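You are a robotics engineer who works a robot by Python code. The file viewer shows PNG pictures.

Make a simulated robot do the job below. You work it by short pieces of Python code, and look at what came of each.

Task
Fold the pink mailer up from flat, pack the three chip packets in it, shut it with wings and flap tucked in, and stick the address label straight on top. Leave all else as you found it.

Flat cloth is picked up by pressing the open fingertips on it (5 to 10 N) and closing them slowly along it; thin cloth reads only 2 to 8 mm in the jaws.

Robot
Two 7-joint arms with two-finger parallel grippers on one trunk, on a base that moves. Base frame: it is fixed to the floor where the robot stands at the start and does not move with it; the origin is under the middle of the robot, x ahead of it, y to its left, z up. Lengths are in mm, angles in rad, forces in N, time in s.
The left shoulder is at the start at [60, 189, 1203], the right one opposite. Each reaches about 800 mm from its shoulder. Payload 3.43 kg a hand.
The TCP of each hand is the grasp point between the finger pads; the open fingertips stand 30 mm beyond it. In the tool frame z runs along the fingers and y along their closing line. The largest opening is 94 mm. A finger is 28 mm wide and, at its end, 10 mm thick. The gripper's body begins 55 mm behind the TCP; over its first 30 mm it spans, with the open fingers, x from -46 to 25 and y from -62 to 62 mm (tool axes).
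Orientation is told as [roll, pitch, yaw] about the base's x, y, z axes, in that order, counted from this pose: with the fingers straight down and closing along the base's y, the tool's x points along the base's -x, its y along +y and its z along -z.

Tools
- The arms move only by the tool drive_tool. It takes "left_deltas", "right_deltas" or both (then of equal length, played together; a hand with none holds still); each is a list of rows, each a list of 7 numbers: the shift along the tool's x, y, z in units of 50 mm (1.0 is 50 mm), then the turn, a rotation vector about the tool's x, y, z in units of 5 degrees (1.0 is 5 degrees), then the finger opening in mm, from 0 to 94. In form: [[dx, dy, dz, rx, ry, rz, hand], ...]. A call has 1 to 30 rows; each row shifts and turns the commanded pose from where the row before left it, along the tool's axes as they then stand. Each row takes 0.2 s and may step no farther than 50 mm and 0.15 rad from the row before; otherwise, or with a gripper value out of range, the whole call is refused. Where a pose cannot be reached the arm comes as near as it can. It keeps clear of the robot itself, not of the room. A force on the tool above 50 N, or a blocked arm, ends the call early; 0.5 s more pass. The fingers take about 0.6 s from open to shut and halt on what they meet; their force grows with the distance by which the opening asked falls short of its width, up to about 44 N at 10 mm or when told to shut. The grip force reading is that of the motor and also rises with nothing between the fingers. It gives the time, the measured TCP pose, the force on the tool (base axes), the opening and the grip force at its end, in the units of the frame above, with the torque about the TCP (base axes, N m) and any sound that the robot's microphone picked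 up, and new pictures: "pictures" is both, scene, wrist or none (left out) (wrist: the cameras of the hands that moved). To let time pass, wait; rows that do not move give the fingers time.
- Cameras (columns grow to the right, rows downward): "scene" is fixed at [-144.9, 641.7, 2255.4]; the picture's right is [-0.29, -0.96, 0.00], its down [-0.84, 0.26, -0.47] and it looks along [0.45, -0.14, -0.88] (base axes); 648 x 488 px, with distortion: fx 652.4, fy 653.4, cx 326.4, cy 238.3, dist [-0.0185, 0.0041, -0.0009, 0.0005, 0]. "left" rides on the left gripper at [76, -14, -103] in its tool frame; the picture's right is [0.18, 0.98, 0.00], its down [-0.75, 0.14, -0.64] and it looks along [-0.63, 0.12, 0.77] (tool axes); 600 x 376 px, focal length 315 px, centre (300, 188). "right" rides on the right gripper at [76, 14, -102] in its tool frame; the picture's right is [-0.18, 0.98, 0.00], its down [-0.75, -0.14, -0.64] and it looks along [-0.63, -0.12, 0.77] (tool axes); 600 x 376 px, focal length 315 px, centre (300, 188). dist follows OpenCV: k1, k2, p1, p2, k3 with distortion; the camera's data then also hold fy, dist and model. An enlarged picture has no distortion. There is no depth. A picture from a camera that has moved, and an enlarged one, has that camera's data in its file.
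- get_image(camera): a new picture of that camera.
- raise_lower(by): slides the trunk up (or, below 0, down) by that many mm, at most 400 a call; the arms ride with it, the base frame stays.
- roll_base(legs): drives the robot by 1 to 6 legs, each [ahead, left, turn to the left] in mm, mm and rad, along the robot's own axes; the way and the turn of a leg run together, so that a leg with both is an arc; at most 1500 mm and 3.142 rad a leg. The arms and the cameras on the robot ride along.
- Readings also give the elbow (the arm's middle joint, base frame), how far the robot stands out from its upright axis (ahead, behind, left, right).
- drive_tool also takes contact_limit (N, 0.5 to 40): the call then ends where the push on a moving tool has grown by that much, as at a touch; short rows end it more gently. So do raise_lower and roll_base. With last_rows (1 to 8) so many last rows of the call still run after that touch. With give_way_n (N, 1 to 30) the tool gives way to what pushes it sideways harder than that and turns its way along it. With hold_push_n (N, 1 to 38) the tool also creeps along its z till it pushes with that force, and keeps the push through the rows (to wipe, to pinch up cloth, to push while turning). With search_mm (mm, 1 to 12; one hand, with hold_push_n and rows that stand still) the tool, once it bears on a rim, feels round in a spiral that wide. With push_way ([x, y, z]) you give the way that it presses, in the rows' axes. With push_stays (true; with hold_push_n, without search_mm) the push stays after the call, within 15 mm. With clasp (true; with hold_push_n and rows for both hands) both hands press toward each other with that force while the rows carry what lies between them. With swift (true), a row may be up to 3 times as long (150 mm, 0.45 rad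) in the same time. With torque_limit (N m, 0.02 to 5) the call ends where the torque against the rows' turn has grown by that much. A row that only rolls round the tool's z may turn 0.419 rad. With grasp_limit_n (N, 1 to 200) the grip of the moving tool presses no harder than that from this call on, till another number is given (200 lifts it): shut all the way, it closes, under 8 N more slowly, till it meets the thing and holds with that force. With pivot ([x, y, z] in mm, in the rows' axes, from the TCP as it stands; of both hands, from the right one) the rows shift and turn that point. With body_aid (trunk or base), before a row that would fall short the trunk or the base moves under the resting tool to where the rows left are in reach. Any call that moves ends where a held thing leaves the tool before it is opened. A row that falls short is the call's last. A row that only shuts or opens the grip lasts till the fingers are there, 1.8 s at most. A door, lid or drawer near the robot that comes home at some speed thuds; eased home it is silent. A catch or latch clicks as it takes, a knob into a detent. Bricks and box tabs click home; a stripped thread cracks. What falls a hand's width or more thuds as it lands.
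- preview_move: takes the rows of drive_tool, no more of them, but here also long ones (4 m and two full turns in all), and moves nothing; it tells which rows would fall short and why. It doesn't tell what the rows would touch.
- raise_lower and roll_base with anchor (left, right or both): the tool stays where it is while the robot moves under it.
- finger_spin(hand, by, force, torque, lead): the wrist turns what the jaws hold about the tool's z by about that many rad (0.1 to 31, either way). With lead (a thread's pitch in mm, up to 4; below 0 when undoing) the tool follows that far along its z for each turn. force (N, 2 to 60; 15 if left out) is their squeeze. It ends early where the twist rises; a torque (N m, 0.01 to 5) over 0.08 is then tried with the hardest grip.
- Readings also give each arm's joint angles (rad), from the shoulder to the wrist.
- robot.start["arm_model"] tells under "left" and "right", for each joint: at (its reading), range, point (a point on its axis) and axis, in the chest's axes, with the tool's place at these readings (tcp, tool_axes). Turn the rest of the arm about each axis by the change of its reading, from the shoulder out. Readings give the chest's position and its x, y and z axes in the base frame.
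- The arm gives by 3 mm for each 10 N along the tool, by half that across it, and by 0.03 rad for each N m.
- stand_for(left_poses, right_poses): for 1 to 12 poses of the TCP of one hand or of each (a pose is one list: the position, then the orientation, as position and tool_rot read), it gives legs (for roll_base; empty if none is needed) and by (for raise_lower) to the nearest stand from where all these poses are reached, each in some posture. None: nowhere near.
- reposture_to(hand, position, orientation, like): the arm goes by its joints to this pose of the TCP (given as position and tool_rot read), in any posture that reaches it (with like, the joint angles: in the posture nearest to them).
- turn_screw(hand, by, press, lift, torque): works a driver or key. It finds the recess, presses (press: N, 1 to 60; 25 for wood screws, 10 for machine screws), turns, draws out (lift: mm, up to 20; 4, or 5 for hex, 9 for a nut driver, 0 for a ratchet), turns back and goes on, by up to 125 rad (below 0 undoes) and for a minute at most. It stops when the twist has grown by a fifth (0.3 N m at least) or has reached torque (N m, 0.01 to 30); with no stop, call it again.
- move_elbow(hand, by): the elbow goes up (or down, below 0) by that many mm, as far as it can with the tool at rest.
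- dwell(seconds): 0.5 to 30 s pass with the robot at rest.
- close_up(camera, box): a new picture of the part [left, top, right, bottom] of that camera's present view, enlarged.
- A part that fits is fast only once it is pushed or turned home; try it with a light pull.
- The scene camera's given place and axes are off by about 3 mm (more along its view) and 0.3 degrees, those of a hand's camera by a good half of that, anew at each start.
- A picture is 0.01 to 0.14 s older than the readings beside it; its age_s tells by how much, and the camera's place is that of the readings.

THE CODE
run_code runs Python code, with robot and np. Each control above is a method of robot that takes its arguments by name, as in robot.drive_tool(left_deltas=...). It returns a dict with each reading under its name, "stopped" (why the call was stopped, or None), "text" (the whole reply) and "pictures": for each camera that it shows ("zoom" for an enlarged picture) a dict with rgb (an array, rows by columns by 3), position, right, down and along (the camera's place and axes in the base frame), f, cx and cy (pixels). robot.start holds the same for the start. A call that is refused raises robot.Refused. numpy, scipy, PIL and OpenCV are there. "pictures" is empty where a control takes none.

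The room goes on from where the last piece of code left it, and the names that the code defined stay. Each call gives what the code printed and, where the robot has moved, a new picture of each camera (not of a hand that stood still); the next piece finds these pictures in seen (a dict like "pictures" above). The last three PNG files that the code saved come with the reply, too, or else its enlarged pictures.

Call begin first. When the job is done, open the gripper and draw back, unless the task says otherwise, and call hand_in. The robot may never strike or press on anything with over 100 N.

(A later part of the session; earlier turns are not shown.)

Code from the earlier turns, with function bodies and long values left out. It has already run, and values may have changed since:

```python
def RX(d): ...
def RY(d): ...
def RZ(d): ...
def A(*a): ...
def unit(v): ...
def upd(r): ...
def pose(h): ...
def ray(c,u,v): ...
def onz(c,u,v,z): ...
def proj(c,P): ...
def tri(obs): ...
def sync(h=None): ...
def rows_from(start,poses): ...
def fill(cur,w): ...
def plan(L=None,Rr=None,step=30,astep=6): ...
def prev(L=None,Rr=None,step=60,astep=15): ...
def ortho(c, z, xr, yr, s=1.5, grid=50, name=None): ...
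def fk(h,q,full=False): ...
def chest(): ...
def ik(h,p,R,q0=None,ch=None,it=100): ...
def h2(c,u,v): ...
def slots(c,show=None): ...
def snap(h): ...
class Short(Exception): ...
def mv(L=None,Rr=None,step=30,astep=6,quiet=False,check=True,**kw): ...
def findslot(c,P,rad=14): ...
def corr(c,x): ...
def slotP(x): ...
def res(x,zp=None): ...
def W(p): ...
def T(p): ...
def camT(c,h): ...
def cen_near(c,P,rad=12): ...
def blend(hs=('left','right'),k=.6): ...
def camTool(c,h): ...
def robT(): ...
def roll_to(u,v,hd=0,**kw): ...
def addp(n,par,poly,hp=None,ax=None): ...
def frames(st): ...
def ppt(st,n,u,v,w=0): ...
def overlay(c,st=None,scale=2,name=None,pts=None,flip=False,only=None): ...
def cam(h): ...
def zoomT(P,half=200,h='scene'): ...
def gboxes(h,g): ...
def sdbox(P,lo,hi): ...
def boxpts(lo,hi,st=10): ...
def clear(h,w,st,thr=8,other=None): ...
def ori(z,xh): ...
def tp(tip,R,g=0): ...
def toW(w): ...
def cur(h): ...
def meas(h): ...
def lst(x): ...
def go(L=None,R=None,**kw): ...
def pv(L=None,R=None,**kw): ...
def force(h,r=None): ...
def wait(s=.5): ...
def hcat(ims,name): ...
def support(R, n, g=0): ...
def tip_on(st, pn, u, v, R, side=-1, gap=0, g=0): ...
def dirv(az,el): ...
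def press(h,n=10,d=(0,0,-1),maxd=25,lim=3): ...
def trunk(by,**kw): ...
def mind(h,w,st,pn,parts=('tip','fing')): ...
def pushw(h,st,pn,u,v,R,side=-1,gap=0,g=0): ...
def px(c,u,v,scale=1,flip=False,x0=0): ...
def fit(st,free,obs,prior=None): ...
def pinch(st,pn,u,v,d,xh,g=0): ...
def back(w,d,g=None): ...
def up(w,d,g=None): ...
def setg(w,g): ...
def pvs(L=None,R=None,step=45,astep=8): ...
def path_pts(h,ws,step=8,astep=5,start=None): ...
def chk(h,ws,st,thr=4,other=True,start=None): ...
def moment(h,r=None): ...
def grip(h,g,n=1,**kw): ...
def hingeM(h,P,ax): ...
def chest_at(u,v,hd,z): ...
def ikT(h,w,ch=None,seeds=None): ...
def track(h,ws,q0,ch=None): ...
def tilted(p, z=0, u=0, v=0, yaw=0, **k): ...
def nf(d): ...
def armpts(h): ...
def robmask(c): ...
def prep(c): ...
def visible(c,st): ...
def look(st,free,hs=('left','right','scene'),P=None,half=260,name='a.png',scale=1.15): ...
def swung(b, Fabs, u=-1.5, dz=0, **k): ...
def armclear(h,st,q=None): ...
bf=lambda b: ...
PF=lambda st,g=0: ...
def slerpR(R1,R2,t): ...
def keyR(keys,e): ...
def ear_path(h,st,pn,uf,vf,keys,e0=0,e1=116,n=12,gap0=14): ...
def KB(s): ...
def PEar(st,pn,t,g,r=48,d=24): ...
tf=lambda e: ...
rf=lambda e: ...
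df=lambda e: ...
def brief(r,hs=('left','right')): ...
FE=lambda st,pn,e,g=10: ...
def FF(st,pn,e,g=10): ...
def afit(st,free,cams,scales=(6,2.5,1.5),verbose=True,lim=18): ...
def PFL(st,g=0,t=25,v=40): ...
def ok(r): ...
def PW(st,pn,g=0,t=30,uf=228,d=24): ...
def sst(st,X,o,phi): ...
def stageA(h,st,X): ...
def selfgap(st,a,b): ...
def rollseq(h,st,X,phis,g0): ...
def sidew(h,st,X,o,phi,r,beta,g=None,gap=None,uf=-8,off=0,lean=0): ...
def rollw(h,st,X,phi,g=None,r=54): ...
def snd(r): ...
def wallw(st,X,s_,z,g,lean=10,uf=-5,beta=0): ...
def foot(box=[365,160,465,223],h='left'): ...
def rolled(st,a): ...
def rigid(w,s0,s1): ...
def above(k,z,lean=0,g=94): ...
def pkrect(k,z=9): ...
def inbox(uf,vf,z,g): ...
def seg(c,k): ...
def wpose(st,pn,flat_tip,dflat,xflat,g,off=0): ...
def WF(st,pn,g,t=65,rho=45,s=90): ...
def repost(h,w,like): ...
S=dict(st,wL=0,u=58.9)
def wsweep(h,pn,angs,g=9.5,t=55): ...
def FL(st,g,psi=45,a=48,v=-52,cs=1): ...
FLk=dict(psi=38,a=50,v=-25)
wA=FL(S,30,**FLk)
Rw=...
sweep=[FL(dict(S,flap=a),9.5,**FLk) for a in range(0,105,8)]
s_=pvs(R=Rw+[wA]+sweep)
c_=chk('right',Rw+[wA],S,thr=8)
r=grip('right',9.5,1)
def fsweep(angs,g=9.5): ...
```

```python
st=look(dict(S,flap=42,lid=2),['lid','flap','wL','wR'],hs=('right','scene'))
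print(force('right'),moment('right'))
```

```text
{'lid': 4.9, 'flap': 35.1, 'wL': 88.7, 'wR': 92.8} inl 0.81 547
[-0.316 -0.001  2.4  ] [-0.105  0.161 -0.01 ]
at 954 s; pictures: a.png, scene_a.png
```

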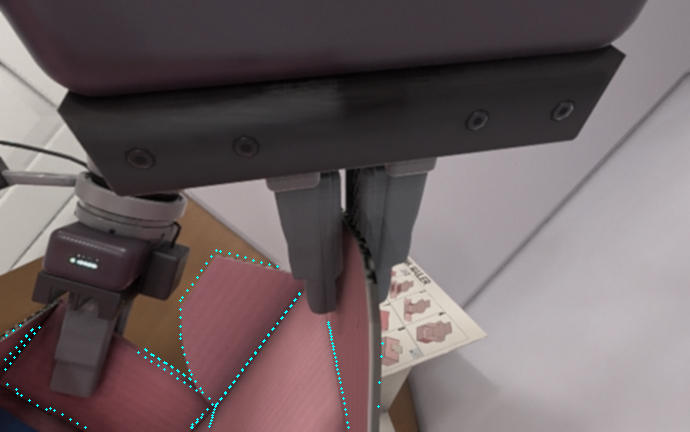

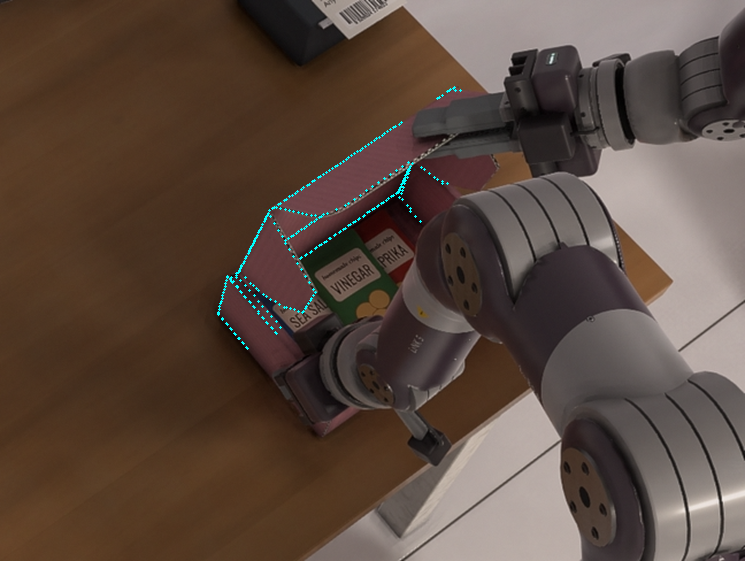

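```python
sync('right')
r=fsweep([40,32,24],g=10)
r=grip('right',34,1)
st=look(dict(S,flap=20,lid=1),['lid','flap'],hs=('right','scene'))
```

```text
t=955.4 stop=None
  right: tip=[107.  -19.  270.4] err=[ 0.9 -1.1 -1.2] 0.3deg F=[ 0.4  0.3 -2.5] w=8.9 q=[ 0.02  0.48  0.28  1.95 -1.57 -0.67 -0.01]
t=955.9 stop=None
  right: tip=[107.3 -18.8 271.4] err=[ 1.  -0.9 -0.2] 0.3deg F=[ 0.4  0.2 -0.7] w=34.1 q=[ 0.01  0.47  0.28  1.95 -1.56 -0.66 -0.02]
{'lid': 1.4, 'flap': 16.6} inl 0.89 639
at 956 s; pictures: scene, right, a.png, scene_a.png
```

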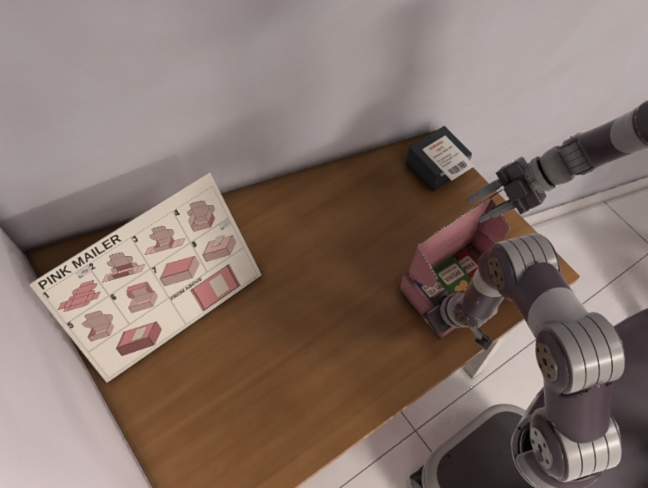

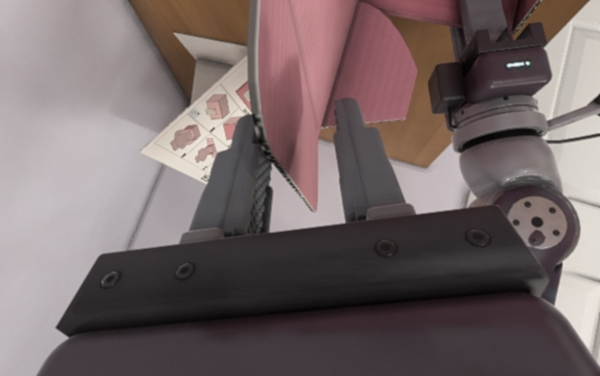

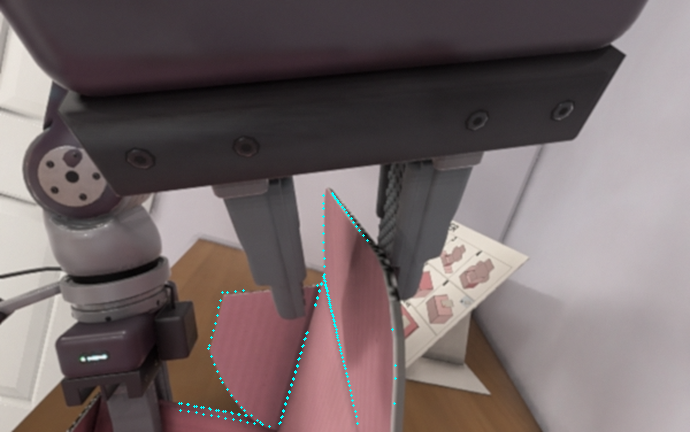

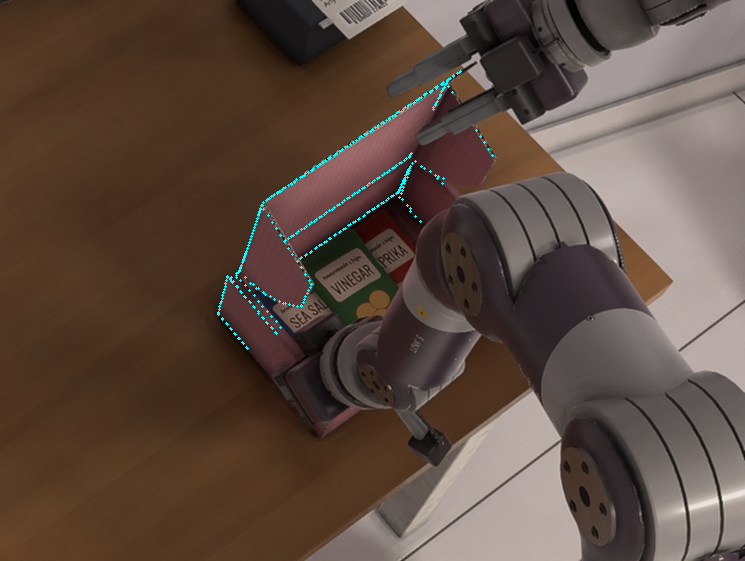

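```python
S.update(lid=1.4)
FLk=dict(psi=38,a=47,v=-25)
r=go(R=[FL(dict(S,flap=16.6),34,**FLk)],step=6,astep=3,contact_limit=5); ok(r); blend(('right',))
r=go(R=[FL(dict(S,flap=16.6),34,**FLk)],step=6,astep=3,quiet=True)
r=grip('right',0,1); print(force('right'))
DZ=[0.0]
def fsweep(angs,g=0):
    r=go(R=[up(FL(dict(S,flap=a),g,**FLk),DZ[0]) for a in angs],step=10,astep=4,contact_limit=10); ok(r)
    F=force('right'); DZ[0]+=float(np.clip((F[2]-1)*0.25,-1.5,1.5)); print('   ',angs[-1],F,force('left'),round(DZ[0],1),snd(r))
    assert np.linalg.norm(F)<11
    return r
for seg_ in ([24,32],[40,48],[56,64]): r=fsweep(seg_)
st=look(dict(S,flap=62),['lid','flap'],hs=('right','scene'))
```

```text
t=957.0 stop=None
  right: tip=[109.5 -18.3 270.8] err=[-0.  -0.4  0. ] 0.1deg F=[-0.8 -0.2 -0.7] w=34.1 q=[ 0.02  0.54  0.2   1.91 -1.78 -0.68  0.26]
t=958.2 stop=None
  right: tip=[109.8 -17.7 271.3] err=[0.3 0.2 0.5] 0.1deg F=[ 0.1  0.3 -0. ] w=6.2 q=[ 0.01  0.54  0.2   1.91 -1.78 -0.68  0.26]
[ 0.12   0.297 -0.01 ]
t=959.5 stop=None
  right: tip=[ 97.6 -17.7 265. ] err=[-0.6  0.2 -0.1] 0.2deg F=[-0.4  1.8  0.8] w=6.2 q=[ 0.02  0.39  0.45  1.99 -1.23 -0.72 -0.44]
    32 [-0.446  1.833  0.8  ] [ 1.646 -1.072  0.   ] -0.0 []
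t=960.7 stop=None
  right: tip=[ 88.5 -18.3 257.8] err=[-0.1 -0.4  1.6] 0.2deg F=[-1.1  1.1  2.3] w=6.4 q=[ 0.02  0.33  0.7   2.   -0.86 -0.97 -1.  ]
    48 [-1.109  1.105  2.3  ] [ 1.014 -1.073 -0.1  ] 0.3 []
t=961.9 stop=None
  right: tip=[ 81.6 -18.5 246.2] err=[-0.2 -0.6  0.7] 0.3deg F=[-2.8  2.7  1.9] w=6.3 q=[ 0.02  0.4   0.9   1.92 -0.7  -1.31 -1.36]
    64 [-2.788  2.714  1.9  ] [ 1.331 -1.705  1.   ] 0.5 []
{'lid': 1.7, 'flap': 64.6} inl 0.85 550
at 962 s; pictures: scene, right, a.png, scene_a.png
```

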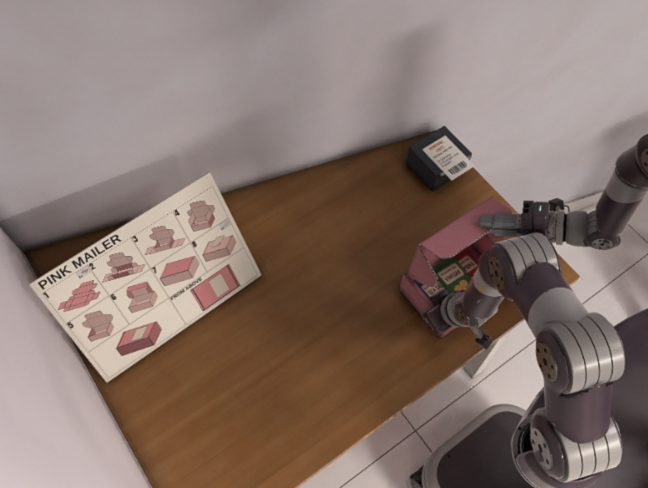

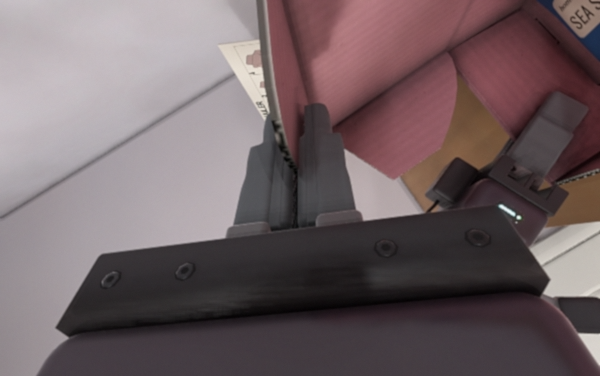

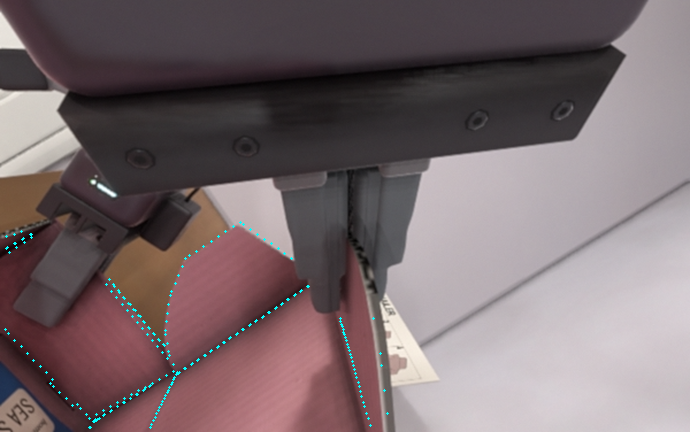

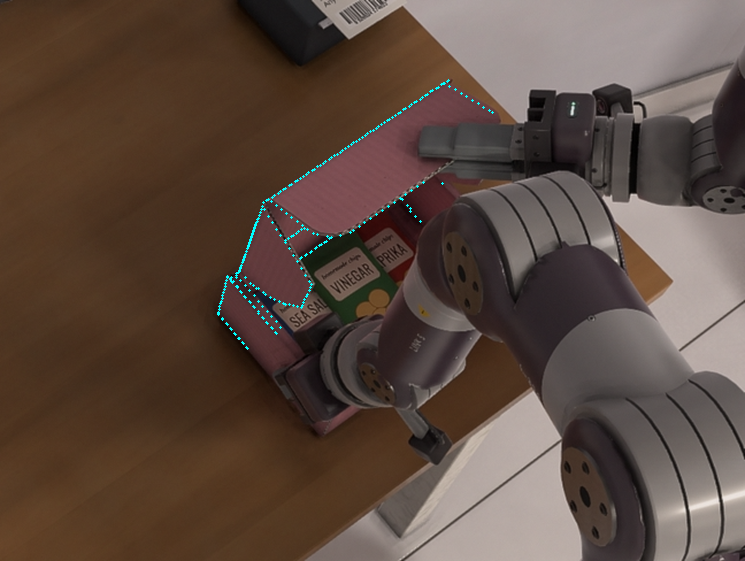

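```python
for seg_ in ([72,82],[91,99],[90,80,70]): r=fsweep(seg_)
r=grip('right',40,1)
st=look(dict(S,flap=68),['lid','flap','wL','wR'],hs=('right','scene'))
```

```text
t=963.3 stop=None
  right: tip=[ 79.9 -17.7 231.3] err=[ 1.8  0.2 -0.2] 0.1deg F=[-1.1  1.2  2.3] w=6.3 q=[ 0.02  0.59  1.06  1.71 -0.68 -1.66 -1.65]
    82 [-1.077  1.2    2.3  ] [ 1.585 -1.894  0.4  ] 0.8 []
t=964.9 stop=None
  right: tip=[ 79.3 -18.3 217.6] err=[ 0.6 -0.4 -0.3] 0.3deg F=[-1.1  2.7  2.8] w=6.3 q=[ 0.02  0.83  1.13  1.41 -0.72 -1.91 -1.85]
    99 [-1.112  2.686  2.8  ] [ 0.256 -1.454  0.6  ] 1.3 []
t=967.3 stop=None
  right: tip=[ 79.9 -17.9 240.9] err=[-0.3  0.2 -1. ] 0.3deg F=[-0.4  0.4  0.1] w=6.3 q=[ 0.02  0.48  0.97  1.85 -0.67 -1.45 -1.48]
    70 [-0.38   0.442  0.1  ] [0.379 0.507 0.4  ] 1.0 []
t=968.2 stop=None
  right: tip=[ 80.3 -18.  241.3] err=[ 0.2  0.  -0.6] 0.3deg F=[-0.2 -0.1 -0.3] w=40.5 q=[ 0.02  0.48  0.97  1.85 -0.67 -1.45 -1.48]
{'lid': 1.3, 'flap': 65.7, 'wL': 87.9, 'wR': 89.9} inl 0.91 573
at 968 s; pictures: scene, right, a.png, scene_a.png
```

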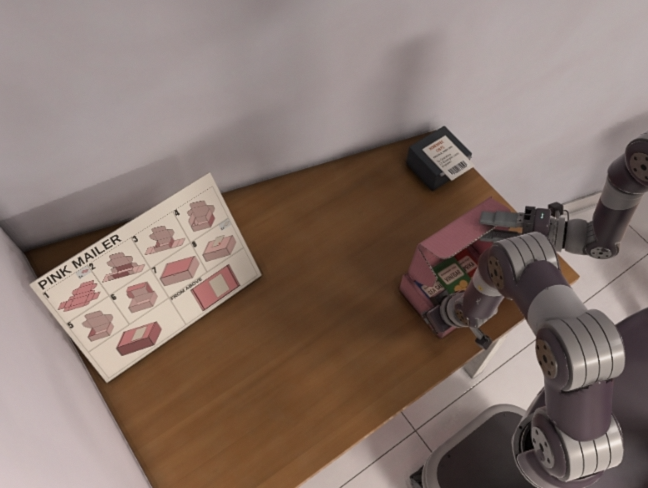

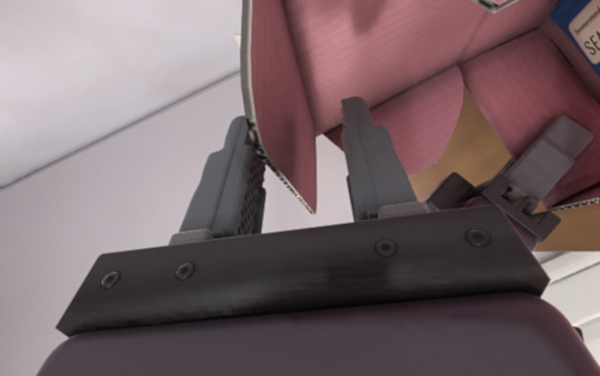

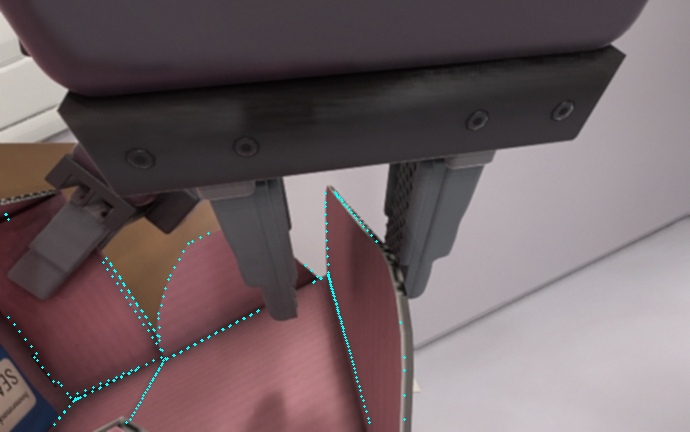

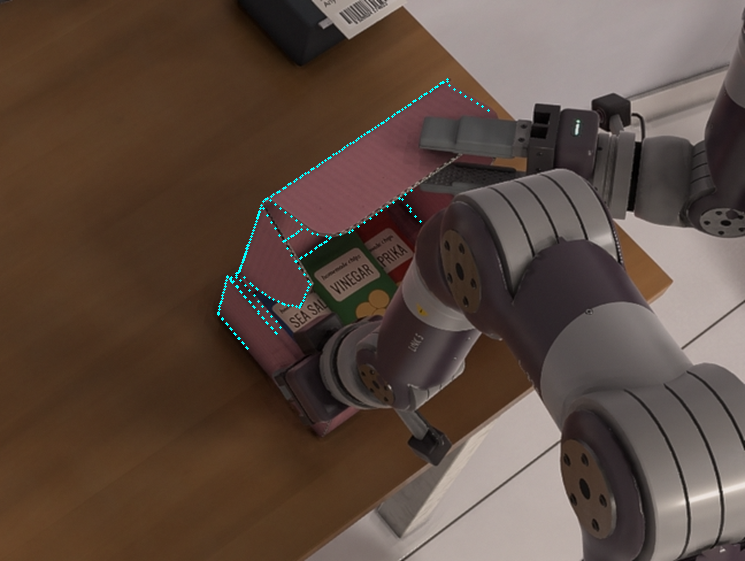

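```python
S.update(lid=1.3,flap=65.7,wL=88.3,wR=90.5)
r=go(R=[back(cur('right'),75)],step=15,contact_limit=5); ok(r); blend(('right',))
def boxR(st): return RZ(st['yaw'])
def boxP(st,uf,vf,z): return A(st['u'],st['v'],0)+boxR(st)@A(uf,vf,z)
def spine(st,vc=108,lean=28,g=50,uf=0,dz=0):
    a=np.radians(lean); z=A(0,-np.sin(a),-np.cos(a)); x=A(0,np.cos(a),-np.sin(a))
    # tip face passes through the wall's outer top edge; its inner corner stands at v=vc
    e=A(uf,113.5,85.0); corner=e-x*((113.5-vc)/np.cos(a)); tip=corner+x*14+A(0,0,dz)
    return tp(boxP(st,*tip),boxR(st)@ori(z,x),g)
def VB(st,a,b,vf=15,dg=0):
    P1=ppt(st,'lid',299-b,vf,-1.5); P2=ppt(st,'flap',299+a,vf,-1.5)
    d=P2-P1; g=np.linalg.norm(d); x=boxR(st)@A(0,-1,0); z=np.cross(d/g,x)
    if z[2]>0: z=-z
    return tp((P1+P2)/2,ori(z,x),g+dg)
def VA(st,b,lean,g=94,vf=15,gap=0):
    P1=ppt(st,'lid',299-b,vf,-1.5-gap); a=np.radians(lean)
    z=boxR(st)@A(np.sin(a),0,-np.cos(a)); yf=boxR(st)@A(-np.cos(a),0,-np.sin(a))
    return tp(P1+yf*g/2,ori(z,boxR(st)@A(0,-1,0)),g)
ws=spine(S); print(ws)
for lam,fl in ((1,66),(15,66),(30,66),(45,66),(53,110),(68,102),(85,92)):
    st=dict(S,lid=lam,flap=fl)
    print(lam,'L',clear('left',ws,st,thr=12))
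for lam,b,ln in ((1,22,0),(15,22,5),(30,22,10),(42,24,10),(75,42,15),(90,42,10)):
    st=dict(S,lid=lam,flap=66 if lam<50 else (98 if lam<80 else 90)); w=VA(st,b,ln)
    so=[q for q in ikT('right',w) if q[5]<0]
    print('VA',lam,clear('right',w,st,thr=12,other=ws),np.round(so[0],2) if so else None)
for lam,fl,a,b in ((44,66,45,30),(48,88,45,36),(53,110,45,42),(60,110,43,42),(68,103,40,42)):
    st=dict(S,lid=lam,flap=fl); w=VB(st,a,b)
    so=[q for q in ikT('right',w) if q[5]<0]
    print('VB',lam,round(w[2],1),'lean',round(np.degrees(np.arcsin(w[1][0,2]))),clear('right',w,st,thr=12,other=ws),np.round(so[0],2) if so else None,'flap tip',np.round(ppt(st,'flap',375,0,-1.5)-A(S['u'],S['v'],0),1))
print(ppt(S,'F',-154,50,1.5)-A(S['u'],S['v'],0))
```

```text
t=971.6 stop=None
  right: tip=[ 24.9 -63.7 259.3] err=[ 1.   0.6 -0.5] 0.2deg F=[-0.4 -1.1  0. ] w=40.5 q=[ 0.28  0.36  1.04  2.01 -0.92 -1.49 -1.6 ]
(array([ 58.065, 141.445, 107.84 ]), array([[-0.002,  1.   ,  0.001],
       [ 0.883,  0.002, -0.469],
       [-0.469,  0.   , -0.883]]), 50)
1 L {'tip-:eFL': 6.8, 'tip+:eBL': 6.3, 'tip+:wL': 8.0, 'tip+:oL': 0.5, 'tip-:oL': 0.5, 'tip+:sL': 0.5, 'tip-:sL': 0.5, 'tip+:iL': 3.8, 'tip-:iL': 3.8}
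15 L {'tip-:eFL': 6.8, 'tip+:eBL': 6.3, 'tip+:wL': 3.6, 'tip+:oL': 0.5, 'tip-:oL': 0.5, 'tip+:sL': 0.5, 'tip-:sL': 0.5, 'tip+:iL': 3.8, 'tip-:iL': 3.8}
30 L {'tip-:eFL': 6.8, 'tip+:eBL': 6.3, 'tip+:wL': 3.7, 'tip-:wL': 8.2, 'tip+:oL': 0.5, 'tip-:oL': 0.5, 'tip+:sL': 0.5, 'tip-:sL': 0.5, 'tip+:iL': 3.8, 'tip-:iL': 3.8}
45 L {'tip-:eFL': 6.8, 'tip+:eBL': 6.3, 'tip+:wL': 3.7, 'tip-:wL': 2.6, 'tip+:oL': 0.5, 'tip-:oL': 0.5, 'tip+:sL': 0.5, 'tip-:sL': 0.5, 'tip+:iL': 3.8, 'tip-:iL': 3.8}
53 L {'tip-:eFL': 6.8, 'tip+:eBL': 6.3, 'tip+:wL': 4.2, 'tip-:wL': 3.1, 'tip+:oL': 0.5, 'tip-:oL': 0.5, 'tip+:sL': 0.5, 'tip-:sL': 0.5, 'tip+:iL': 3.8, 'tip-:iL': 3.8}
68 L {'tip+:lid': 8.0, 'tip-:eFL': 6.8, 'tip+:eBL': 6.3, 'tip+:wL': 4.2, 'tip-:wL': 3.7, 'tip+:oL': 0.5, 'tip-:oL': 0.5, 'tip+:sL': 0.5, 'tip-:sL': 0.5, 'tip+:iL': 3.8, 'tip-:iL': 3.8}
85 L {'tip+:lid': 4.9, 'tip-:lid': 4.7, 'tip-:eFL': 6.8, 'tip+:eBL': 6.3, 'tip+:wL': 4.9, 'tip-:wL': 4.7, 'tip+:oL': 0.5, 'tip-:oL': 0.5, 'tip+:sL': 0.5, 'tip-:sL': 0.5, 'tip+:iL': 3.8, 'tip-:iL': 3.8}
VA 1 {'tip-:lid': 0.1, 'fing-:lid': 6.9, 'tip-:flap': 0.8, 'fing-:flap': 6.9} None
VA 15 {'tip-:lid': 0.7, 'fing-:lid': 8.9, 'tip-:flap': 4.2, 'fing-:flap': 8.9} None
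VA 30 {'tip-:lid': 1.0, 'tip+:flap': 7.3, 'fing+:flap': 9.2, 'tip-:flap': 7.8} [-0.53  0.81 -0.15  2.15  2.66 -0.19  2.58]
VA 42 {'tip-:lid': -0.0, 'tip+:flap': 3.1} [-0.56  0.83 -0.13  2.2   2.32 -0.13  2.95]
VA 75 {'tip-:lid': -0.0} [-0.62  0.68  0.52  1.87  0.8  -0.22 -1.75]
VA 90 {'tip-:lid': -0.0} [-0.59  0.89  0.28  1.95  0.71 -0.15 -1.68]
VB 44 65.0 lean -5 {'tip-:lid': -0.0, 'tip+:flap': 1.2} None flap tip [-100.7   -0.2  158.5]
VB 48 60.7 lean 9 {'tip-:lid': -0.0, 'tip+:flap': 1.5} [-0.53  0.9  -0.15  2.13  2.57 -0.15  2.67] flap tip [-89.   -0.2 122.4]
VB 53 52.4 lean 22 {'tip-:lid': -0.0, 'tip+:flap': 1.5} [-0.6   0.63  0.47  1.91  0.9  -0.28 -1.87] flap tip [-66.3  -0.1  94.5]
VB 60 51.2 lean 27 {'tip-:lid': -0.0, 'tip+:flap': 0.3} [-0.65  0.56  0.67  1.83  0.77 -0.41 -1.69] flap tip [-66.7  -0.1  77.5]
VB 68 53.4 lean 29 {'tip+:F': 8.1, 'tip-:lid': -0.0, 'tip+:flap': 1.0} [-0.67  0.58  0.73  1.8   0.71 -0.48 -1.61] flap tip [-73.9  -0.1  59. ]
[-71.47   49.875  81.471]
at 972 s; pictures: scene, right
```

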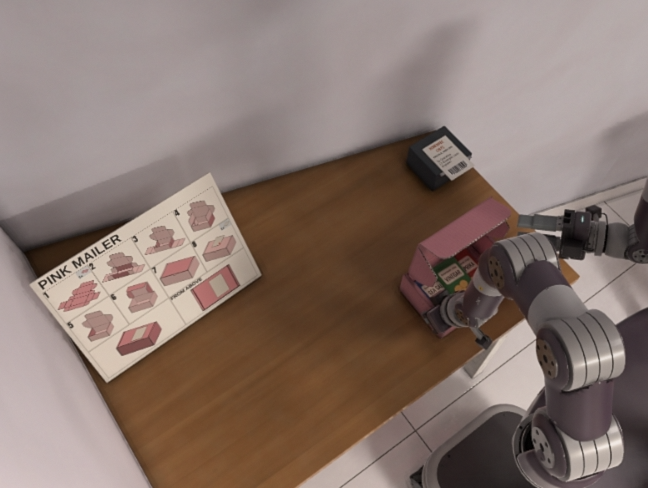

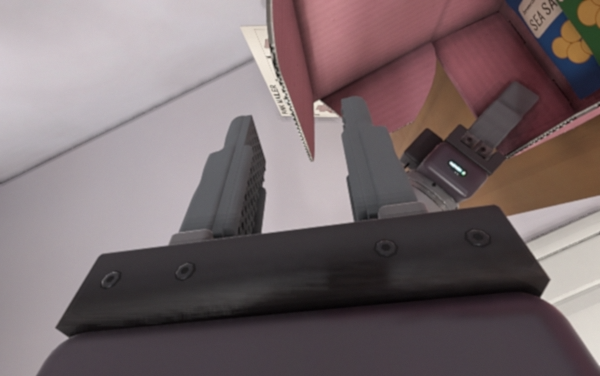

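```python
def sidelean(Pmid,R,g,sig):
    s=np.radians(sig); x=R[:,0]; z=R[:,2]
    z2=z*np.cos(s)-x*np.sin(s); x2=x*np.cos(s)+z*np.sin(s)
    return tp(Pmid-x2*14+z*1.0*(sig>5),ori(z2,x2),g)
def VB(st,a,b,vf=10,dg=0,sig=25):
    P1=ppt(st,'lid',299-b,vf,-1.5); P2=ppt(st,'flap',299+a,vf,-1.5)
    d=P2-P1; g=np.linalg.norm(d); x=boxR(st)@A(0,-1,0); z=np.cross(d/g,x)
    if z[2]>0: z=-z
    return sidelean((P1+P2)/2,ori(z,x),g+dg,sig)
def VA(st,b,lean,g=94,vf=10,gap=0,sig=25):
    P1=ppt(st,'lid',299-b,vf,-1.5-gap); a=np.radians(lean)
    z=boxR(st)@A(np.sin(a),0,-np.cos(a)); yf=boxR(st)@A(-np.cos(a),0,-np.sin(a))
    return sidelean(P1+yf*g/2,ori(z,boxR(st)@A(0,-1,0)),g,sig)
for lam,b,ln in ((1,22,0),(15,22,6),(30,20,10),(42,20,8),(75,42,20),(90,42,12)):
    st=dict(S,lid=lam,flap=66 if lam<50 else (102 if lam<80 else 90)); w=VA(st,b,ln)
    so=[q for q in ikT('right',w) if q[5]<0]
    print('VA',lam,clear('right',w,st,thr=12,other=ws),np.round(so[0],2) if so else None)
for lam,fl,a,b in ((44,66,45,26),(48,88,45,34),(53,110,45,42),(60,110,43,42),(66,106,40,42)):
    st=dict(S,lid=lam,flap=fl); w=VB(st,a,b)
    so=[q for q in ikT('right',w) if q[5]<0]
    print('VB',lam,round(w[2],1),clear('right',w,st,thr=12,other=ws),np.round(so[0],2) if so else None,'flap tip',np.round(ppt(st,'flap',375,0,-1.5)-A(S['u'],S['v'],0),1))
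print([np.round(q,2) for q in ikT('left',ws) if q[5]<0][:2])
```

```text
VA 1 {'tip-:lid': 0.1, 'fing-:lid': 3.5, 'tip-:flap': 0.8, 'fing-:flap': 3.5} [-0.21  0.76  0.09  1.76 -2.31 -0.59  1.08]
VA 15 {'tip-:lid': 0.7, 'fing-:lid': 5.7, 'tip-:flap': 3.8, 'fing-:flap': 5.7} [-0.24  0.62  0.25  1.9  -1.94 -0.43  0.68]
VA 30 {'tip-:lid': 0.6, 'fing-:lid': 10.3, 'tip+:flap': 8.0, 'fing+:flap': 8.9, 'tip-:flap': 7.1, 'fing-:flap': 10.3} [-0.28  0.47  0.49  1.93 -1.47 -0.37  0.2 ]
VA 42 {'tip-:lid': 0.9, 'tip+:flap': 5.2, 'tip-:flap': 11.2} [-0.29  0.46  0.55  1.93 -1.4  -0.38  0.14]
VA 75 {'tip-:lid': -0.1} [-0.36  0.48  0.97  1.74 -0.53 -0.59 -0.76]
VA 90 {'tip-:lid': -0.2} [-0.33  0.59  0.89  1.68 -0.79 -0.49 -0.49]
VB 44 62.0 {'tip-:lid': 1.0, 'tip+:flap': 0.3} [-0.25  0.68  0.26  1.89 -2.04 -0.49  0.8 ] flap tip [-100.7   -0.2  158.5]
VB 48 59.4 {'tip-:lid': 0.7, 'tip+:flap': 0.7} [-0.28  0.5   0.6   1.84 -1.3  -0.38  0.02] flap tip [-89.   -0.2 122.4]
VB 53 52.4 {'tip-:lid': -0.1, 'tip+:flap': 1.0} [-0.32  0.4   0.88  1.76 -0.67 -0.49 -0.64] flap tip [-66.3  -0.1  94.5]
VB 60 51.2 {'tip-:lid': -0.1, 'tip+:flap': 0.3} [-0.35  0.42  0.96  1.76 -0.45 -0.62 -0.87] flap tip [-66.7  -0.1  77.5]
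VB 66 51.8 {'tip+:F': 10.8, 'tip-:lid': -0.1, 'tip+:flap': 0.3} [-0.36  0.45  0.98  1.75 -0.39 -0.68 -0.93] flap tip [-70.7  -0.1  63.5]
[array([ 0.05,  0.94,  0.39,  1.57, -2.04, -0.55,  0.47]), array([ 0.05,  0.98,  0.31,  1.63, -2.02, -0.55,  0.45])]
at 972 s; pictures: none, as the robot has not moved
```

```python
wl=cur('left')
Lw=[back(wl,78,28), tp((0,190,135),ori(dirv(-5,60),(-1,0,0)),40), tp((40,200,140),ori(dirv(-50,58),(-0.6,0.8,0)),50), spine(S,vc=116,dz=22), spine(S,vc=109,dz=10)]
print(pvs(L=Lw),chk('left',Lw,S,thr=6,start=setg(wl,28)))
r=grip('left',28,1,grasp_limit_n=200)
r=go(L=Lw[:1],step=14,contact_limit=5); ok(r)
r=go(L=Lw[1:4],step=20,astep=5); ok(r); blend(('left',))
r=go(L=Lw[4:],step=6,contact_limit=5); ok(r); blend(('left',))
st=look(S,['u','v','yaw','lid','flap','wL','wR'])
```

```text
ok {'tip+:wL': (4.8, 42)}
t=972.2 stop=None
  left: tip=[ 34.1 115.8  37.6] err=[-0.1  0.2 -0.4] 0.2deg F=[-0.2  0.2  0.2] w=28.3 q=[-0.36  0.62  1.04  1.44  0.39 -0.34 -0.05]
t=975.7 stop=None
  left: tip=[  6.2 116.2 109.7] err=[ 1.2  0.6 -0.6] 0.2deg F=[-0.   0.2 -0.2] w=28.3 q=[-0.4   0.33  1.01  1.73  0.46 -0.32 -0.08]
t=981.0 stop=None
  left: tip=[ 58.1 135.1  98.3] err=[-0.  -0.3 -0.8] 0.1deg F=[-0.1 -0.4  0.5] w=50.3 q=[ 0.07  0.85  0.42  1.6  -2.09 -0.57  0.51]
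t=981.9 stop=None
  left: tip=[ 59.1 130.2  90.2] err=[ 1.   1.9 -0.6] 0.2deg F=[-0.5  0.9  0.3] w=50.3 q=[ 0.05  0.87  0.42  1.58 -2.06 -0.56  0.5 ]
{'u': 59.3, 'v': 8.4, 'yaw': 0.6, 'lid': 2.1, 'flap': 64.8, 'wL': 95.4, 'wR': 90.5} inl 0.84 788
at 982 s; pictures: scene, left, a.png, scene_a.png
```

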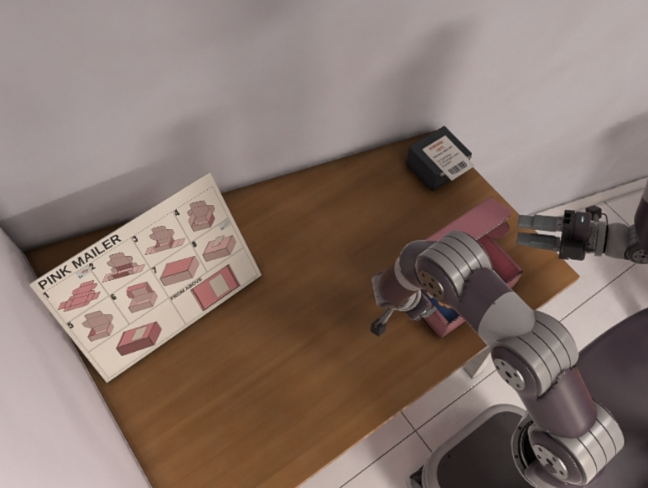

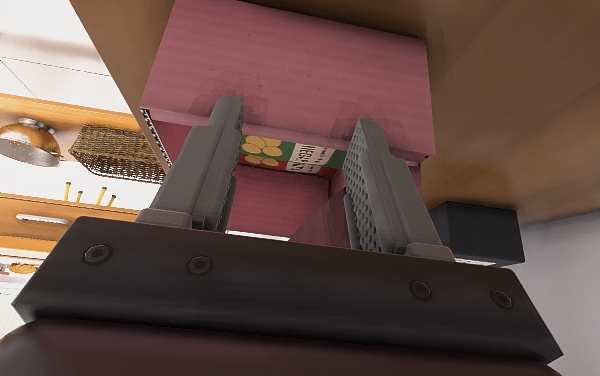

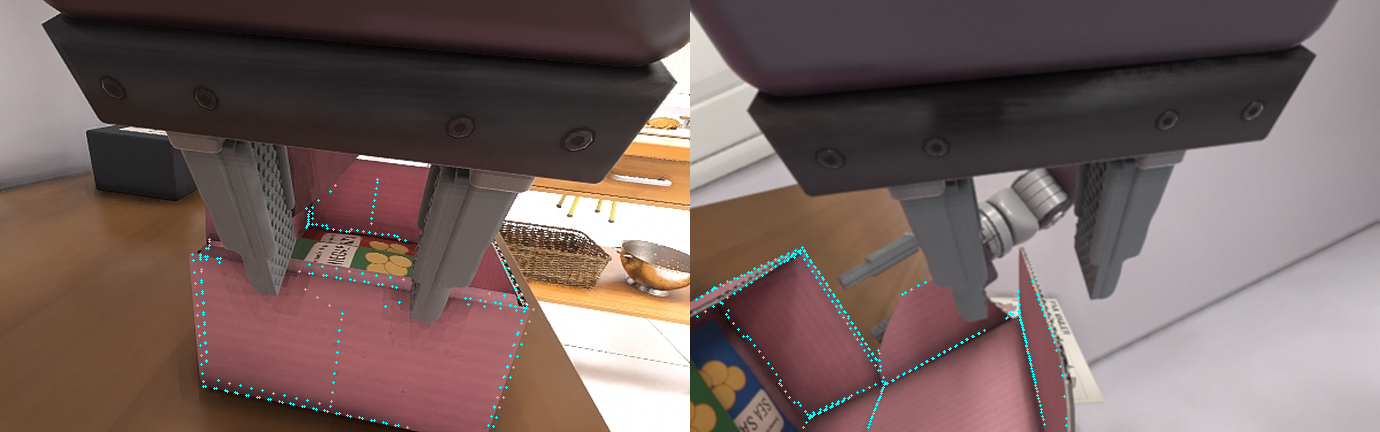

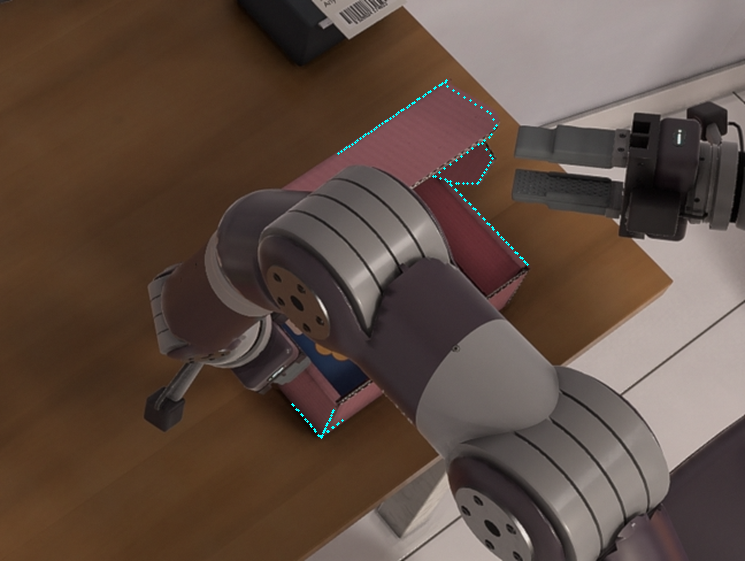

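```python
S.update(u=58.6,v=6.9,yaw=0.3)
w=spine(S,vc=107.5,dz=6)
r=go(L=[w],step=3,contact_limit=3); ok(r); blend(('left',))
r=go(L=[spine(S,vc=107.5,dz=-5)],step=2,contact_limit=3)
tipm=meas('left')[0]+30*meas('left')[1][:,2]
print(tipm, spine(S,vc=107.5)[0]+30*spine(S)[1][:,2])
```

```text
t=982.6 stop=None
  left: tip=[ 57.2 126.4  87.1] err=[-0.7 -0.3 -0.5] 0.0deg F=[-0.1  0.3  0.1] w=50.3 q=[ 0.04  0.88  0.43  1.58 -2.05 -0.56  0.49]
t=984.3 stop=stopped in row 6 (left hand): the force on the tool changed by as much as was asked; the commanded pose now lies on the row's line, as far along as the tool got
  left: tip=[ 57.5 127.5  79.9] err=[-0.5  0.7  3.3] 0.0deg F=[ 0.6 -0.7  0. ] w=50.3 q=[ 0.04  0.9   0.44  1.56 -2.04 -0.55  0.48]
[ 57.487 127.516  79.902] [ 57.972 126.76   81.618]
at 984 s; pictures: scene, left
```

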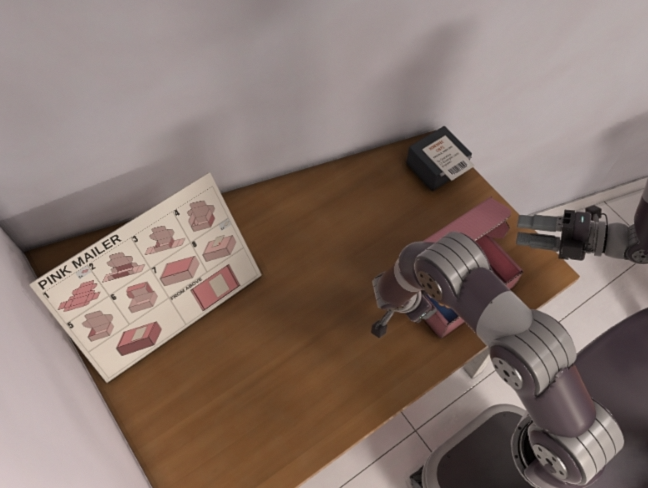

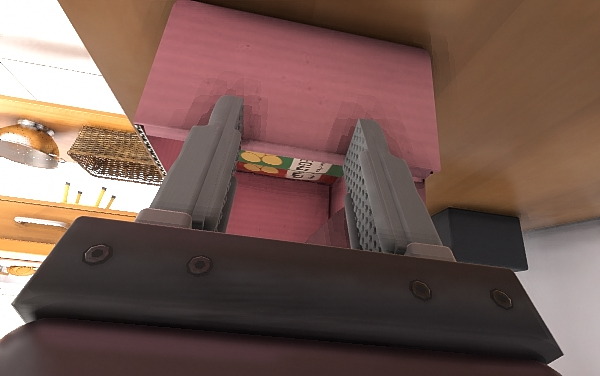

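```python
for i in range(7):
    r=go(L=[up(cur('left'),-1.0)],quiet=True); F=force('left'); m=meas('left')
    print(i,F,np.round(m[0]+30*m[1][:,2],1))
    if F[2]>13: break
st=look(S,['u','v','yaw','lid','flap'])
```

```text
0 [-0.285  0.411  0.8  ] [ 57.7 127.3  80.1]
1 [-3.416  0.183  6.2  ] [ 57.7 127.2  80. ]
2 [-2.943  0.975  9.4  ] [ 57.7 127.2  79.9]
3 [-3.638  0.467 11.4  ] [ 57.7 127.1  79.8]
4 [-4.017  0.277 14.2  ] [ 57.9 127.5  79.7]
{'u': 59.0, 'v': 7.8, 'yaw': 0.5, 'lid': 1.8, 'flap': 65.5} inl 0.85 802
at 986 s; pictures: scene, a.png, scene_a.png
```

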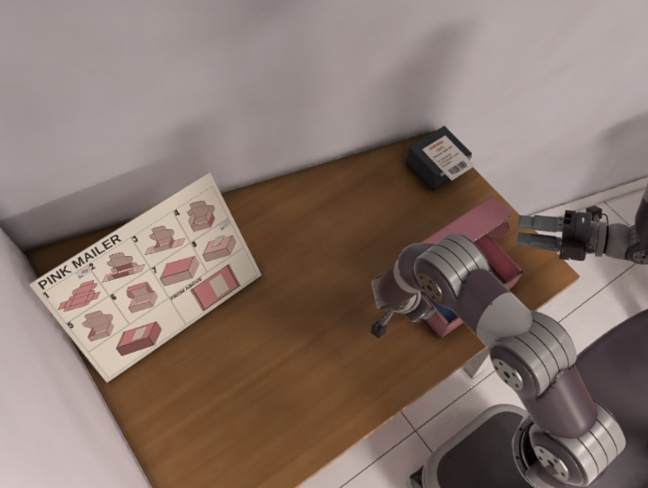

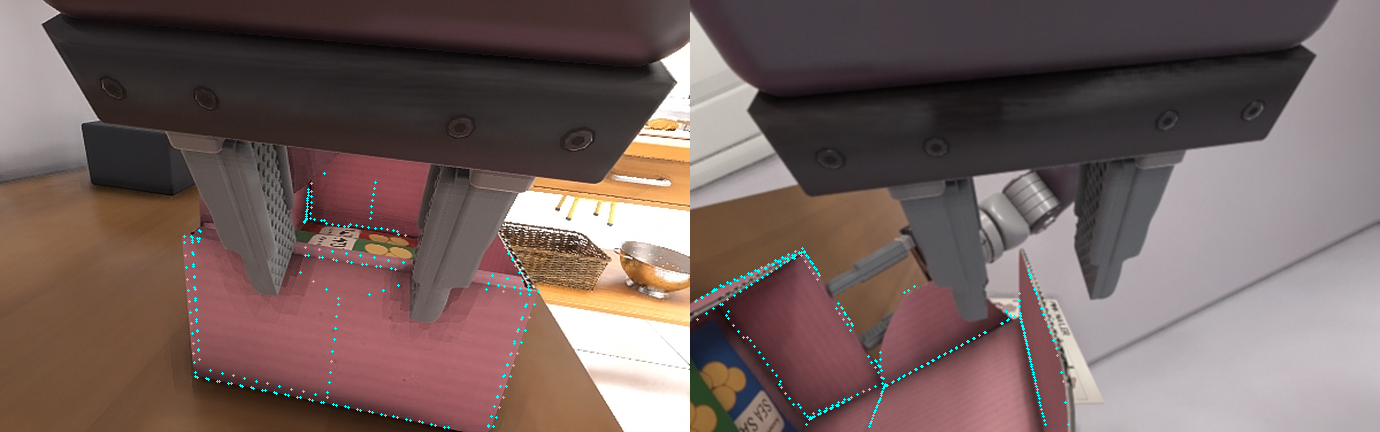

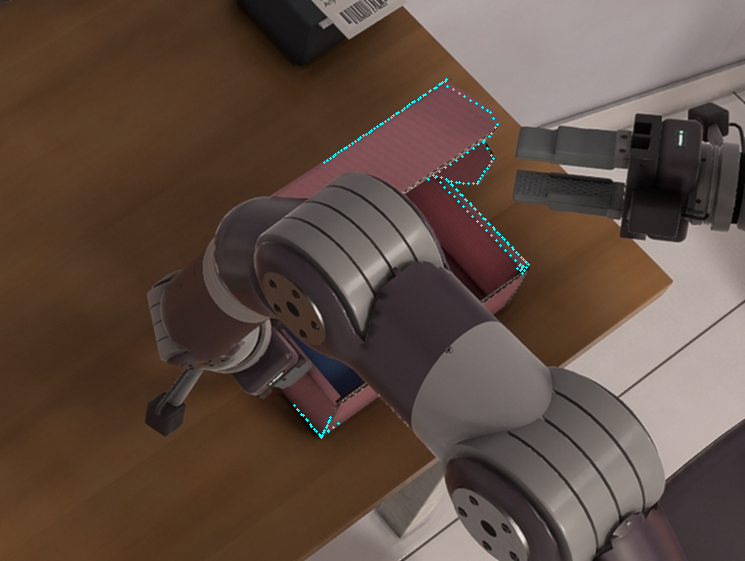

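```python
c=cur('left'); r=go(L=[(c[0]+A(-0.6,0,-0.5),c[1],c[2])],quiet=True); print(force('left'))
S.update(lid=1.6,flap=65.5,v=7.2)
wA=VA(S,22,0,gap=5)
c=cur('right')
Rw=[tp((30,-90,300),slerpR(c[1],wA[1],0.3),60), tp((70,-60,310),slerpR(c[1],wA[1],0.75),94), back(wA,90), back(wA,50), wA]
s_=pvs(R=Rw+[VA(dict(S,lid=l),22,l/3) for l in (8,15,22,30)]); c_=chk('right',Rw,S,thr=4.5); print(s_,c_)
assert s_=='ok' and not c_
r=go(R=Rw[:3],step=22,astep=5); ok(r); blend(('right',)); print(force('left'))
r=go(R=Rw[3:],step=10,contact_limit=4); ok(r); blend(('right',)); print(force('left'))
st=look(S,['lid','flap'])
```

```text
[-2.404  0.375 16.5  ]
ok {}
t=991.1 stop=None
  right: tip=[ 87.3  -6.8 292.1] err=[1.9 1.2 1. ] 0.4deg F=[-0.3 -0.3  0. ] w=93.9 q=[-0.12  0.64 -0.08  1.85 -2.5  -0.78  1.23]
[-2.434 -0.669 16.6  ]
t=995.1 stop=None
  right: tip=[ 83.8  28.8 210.7] err=[-1.2 -1.4  1. ] 0.3deg F=[ 0.2  0.6 -0.3] w=93.9 q=[-0.21  0.79  0.01  1.8  -2.33 -0.61  1.09]
[-2.781 -0.764 17.   ]
{'lid': 1.2, 'flap': 66.3} inl 0.82 409
at 995 s; pictures: scene, right, a.png, scene_a.png
```

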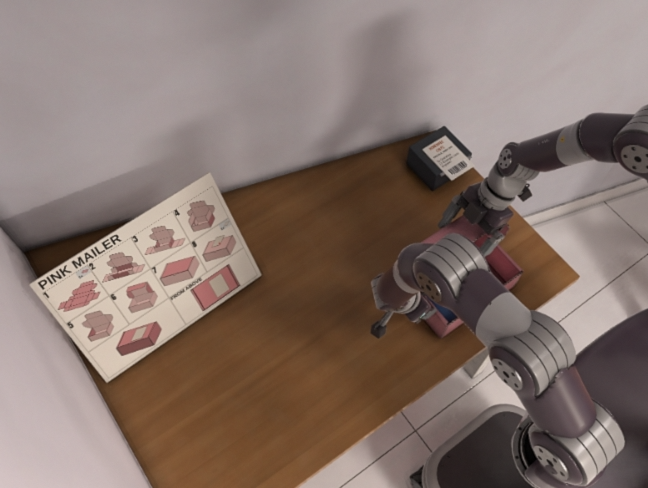

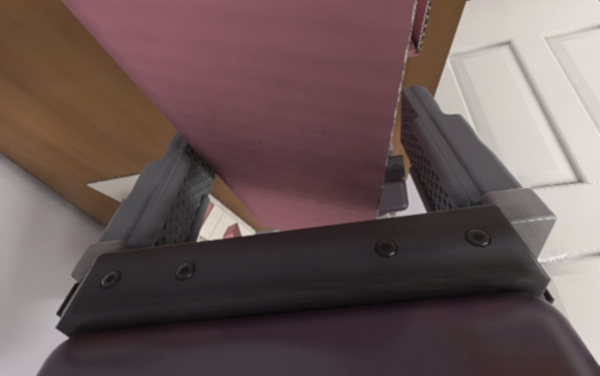

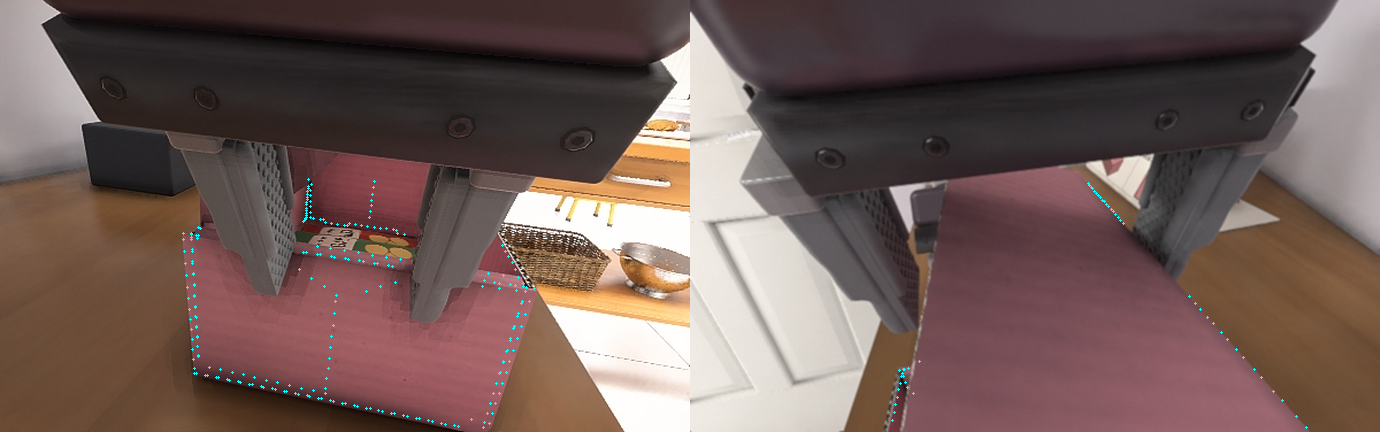

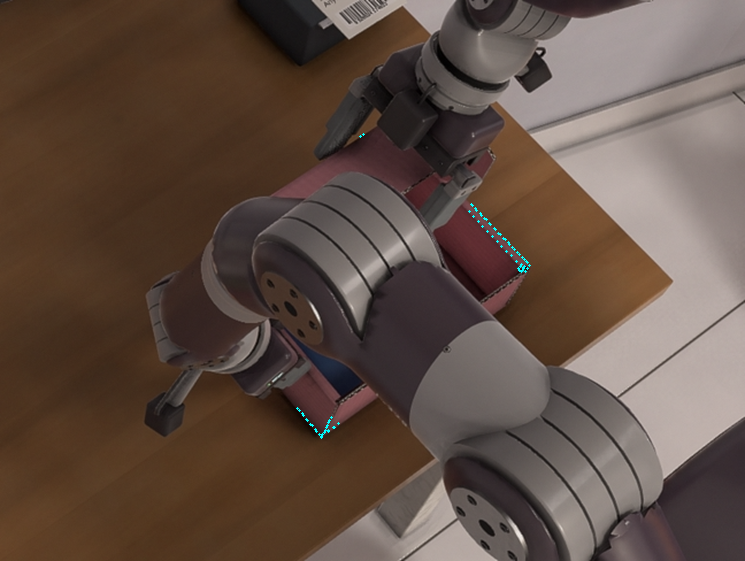

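```python
def lidto(lams,b=lambda l:22,ln=lambda l:min(10,l/3),lim=5,**kw):
    r=go(R=[VA(dict(S,lid=l),b(l),ln(l),**kw) for l in lams],step=6,astep=3,contact_limit=lim); 
    print('   lid',lams[-1],'R',force('right'),'L',force('left'),snd(r)); ok(r)
    assert np.linalg.norm(force('right'))<6
    return r
for seg_ in ([3,6],[9,12],[15,18],[21,24]): lidto(seg_)
st=look(dict(S,lid=24),['lid','flap'])
```

```text
t=996.4 stop=None
  right: tip=[ 69.3  29.  205.8] err=[-1.2 -0.9 -1.2] 0.2deg F=[ 0.8  0.9 -0.2] w=93.9 q=[-0.22  0.74  0.05  1.87 -2.22 -0.53  0.97]
   lid 6 R [ 0.82   0.887 -0.2  ] L [-1.991 -0.605 15.   ] []
t=997.7 stop=None
  right: tip=[ 58.2  29.5 202.6] err=[ 0.5 -0.2 -0.6] 0.4deg F=[1.3 0.4 2.1] w=93.9 q=[-0.23  0.69  0.1   1.93 -2.09 -0.47  0.83]
   lid 12 R [1.296 0.414 2.1  ] L [-1.484 -1.299 15.4  ] []
t=998.9 stop=None
  right: tip=[ 46.1  29.3 196.8] err=[ 0.6 -0.4 -1.4] 0.4deg F=[ 2.3 -0.1 -0.8] w=93.9 q=[-0.25  0.64  0.18  1.96 -1.92 -0.42  0.64]
   lid 18 R [ 2.277 -0.122 -0.8  ] L [-1.581 -0.319 15.7  ] []
t=1000.1 stop=None
  right: tip=[ 34.3  28.2 190.8] err=[ 0.7 -1.5 -1.1] 0.4deg F=[2.4 0.7 0.5] w=93.9 q=[-0.26  0.57  0.29  1.98 -1.7  -0.39  0.41]
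   lid 24 R [2.434 0.669 0.5  ] L [-2.307 -0.605 15.4  ] []
{'lid': 23.7, 'flap': 62.5} inl 0.78 305
at 1000 s; pictures: scene, right, a.png, scene_a.png
```

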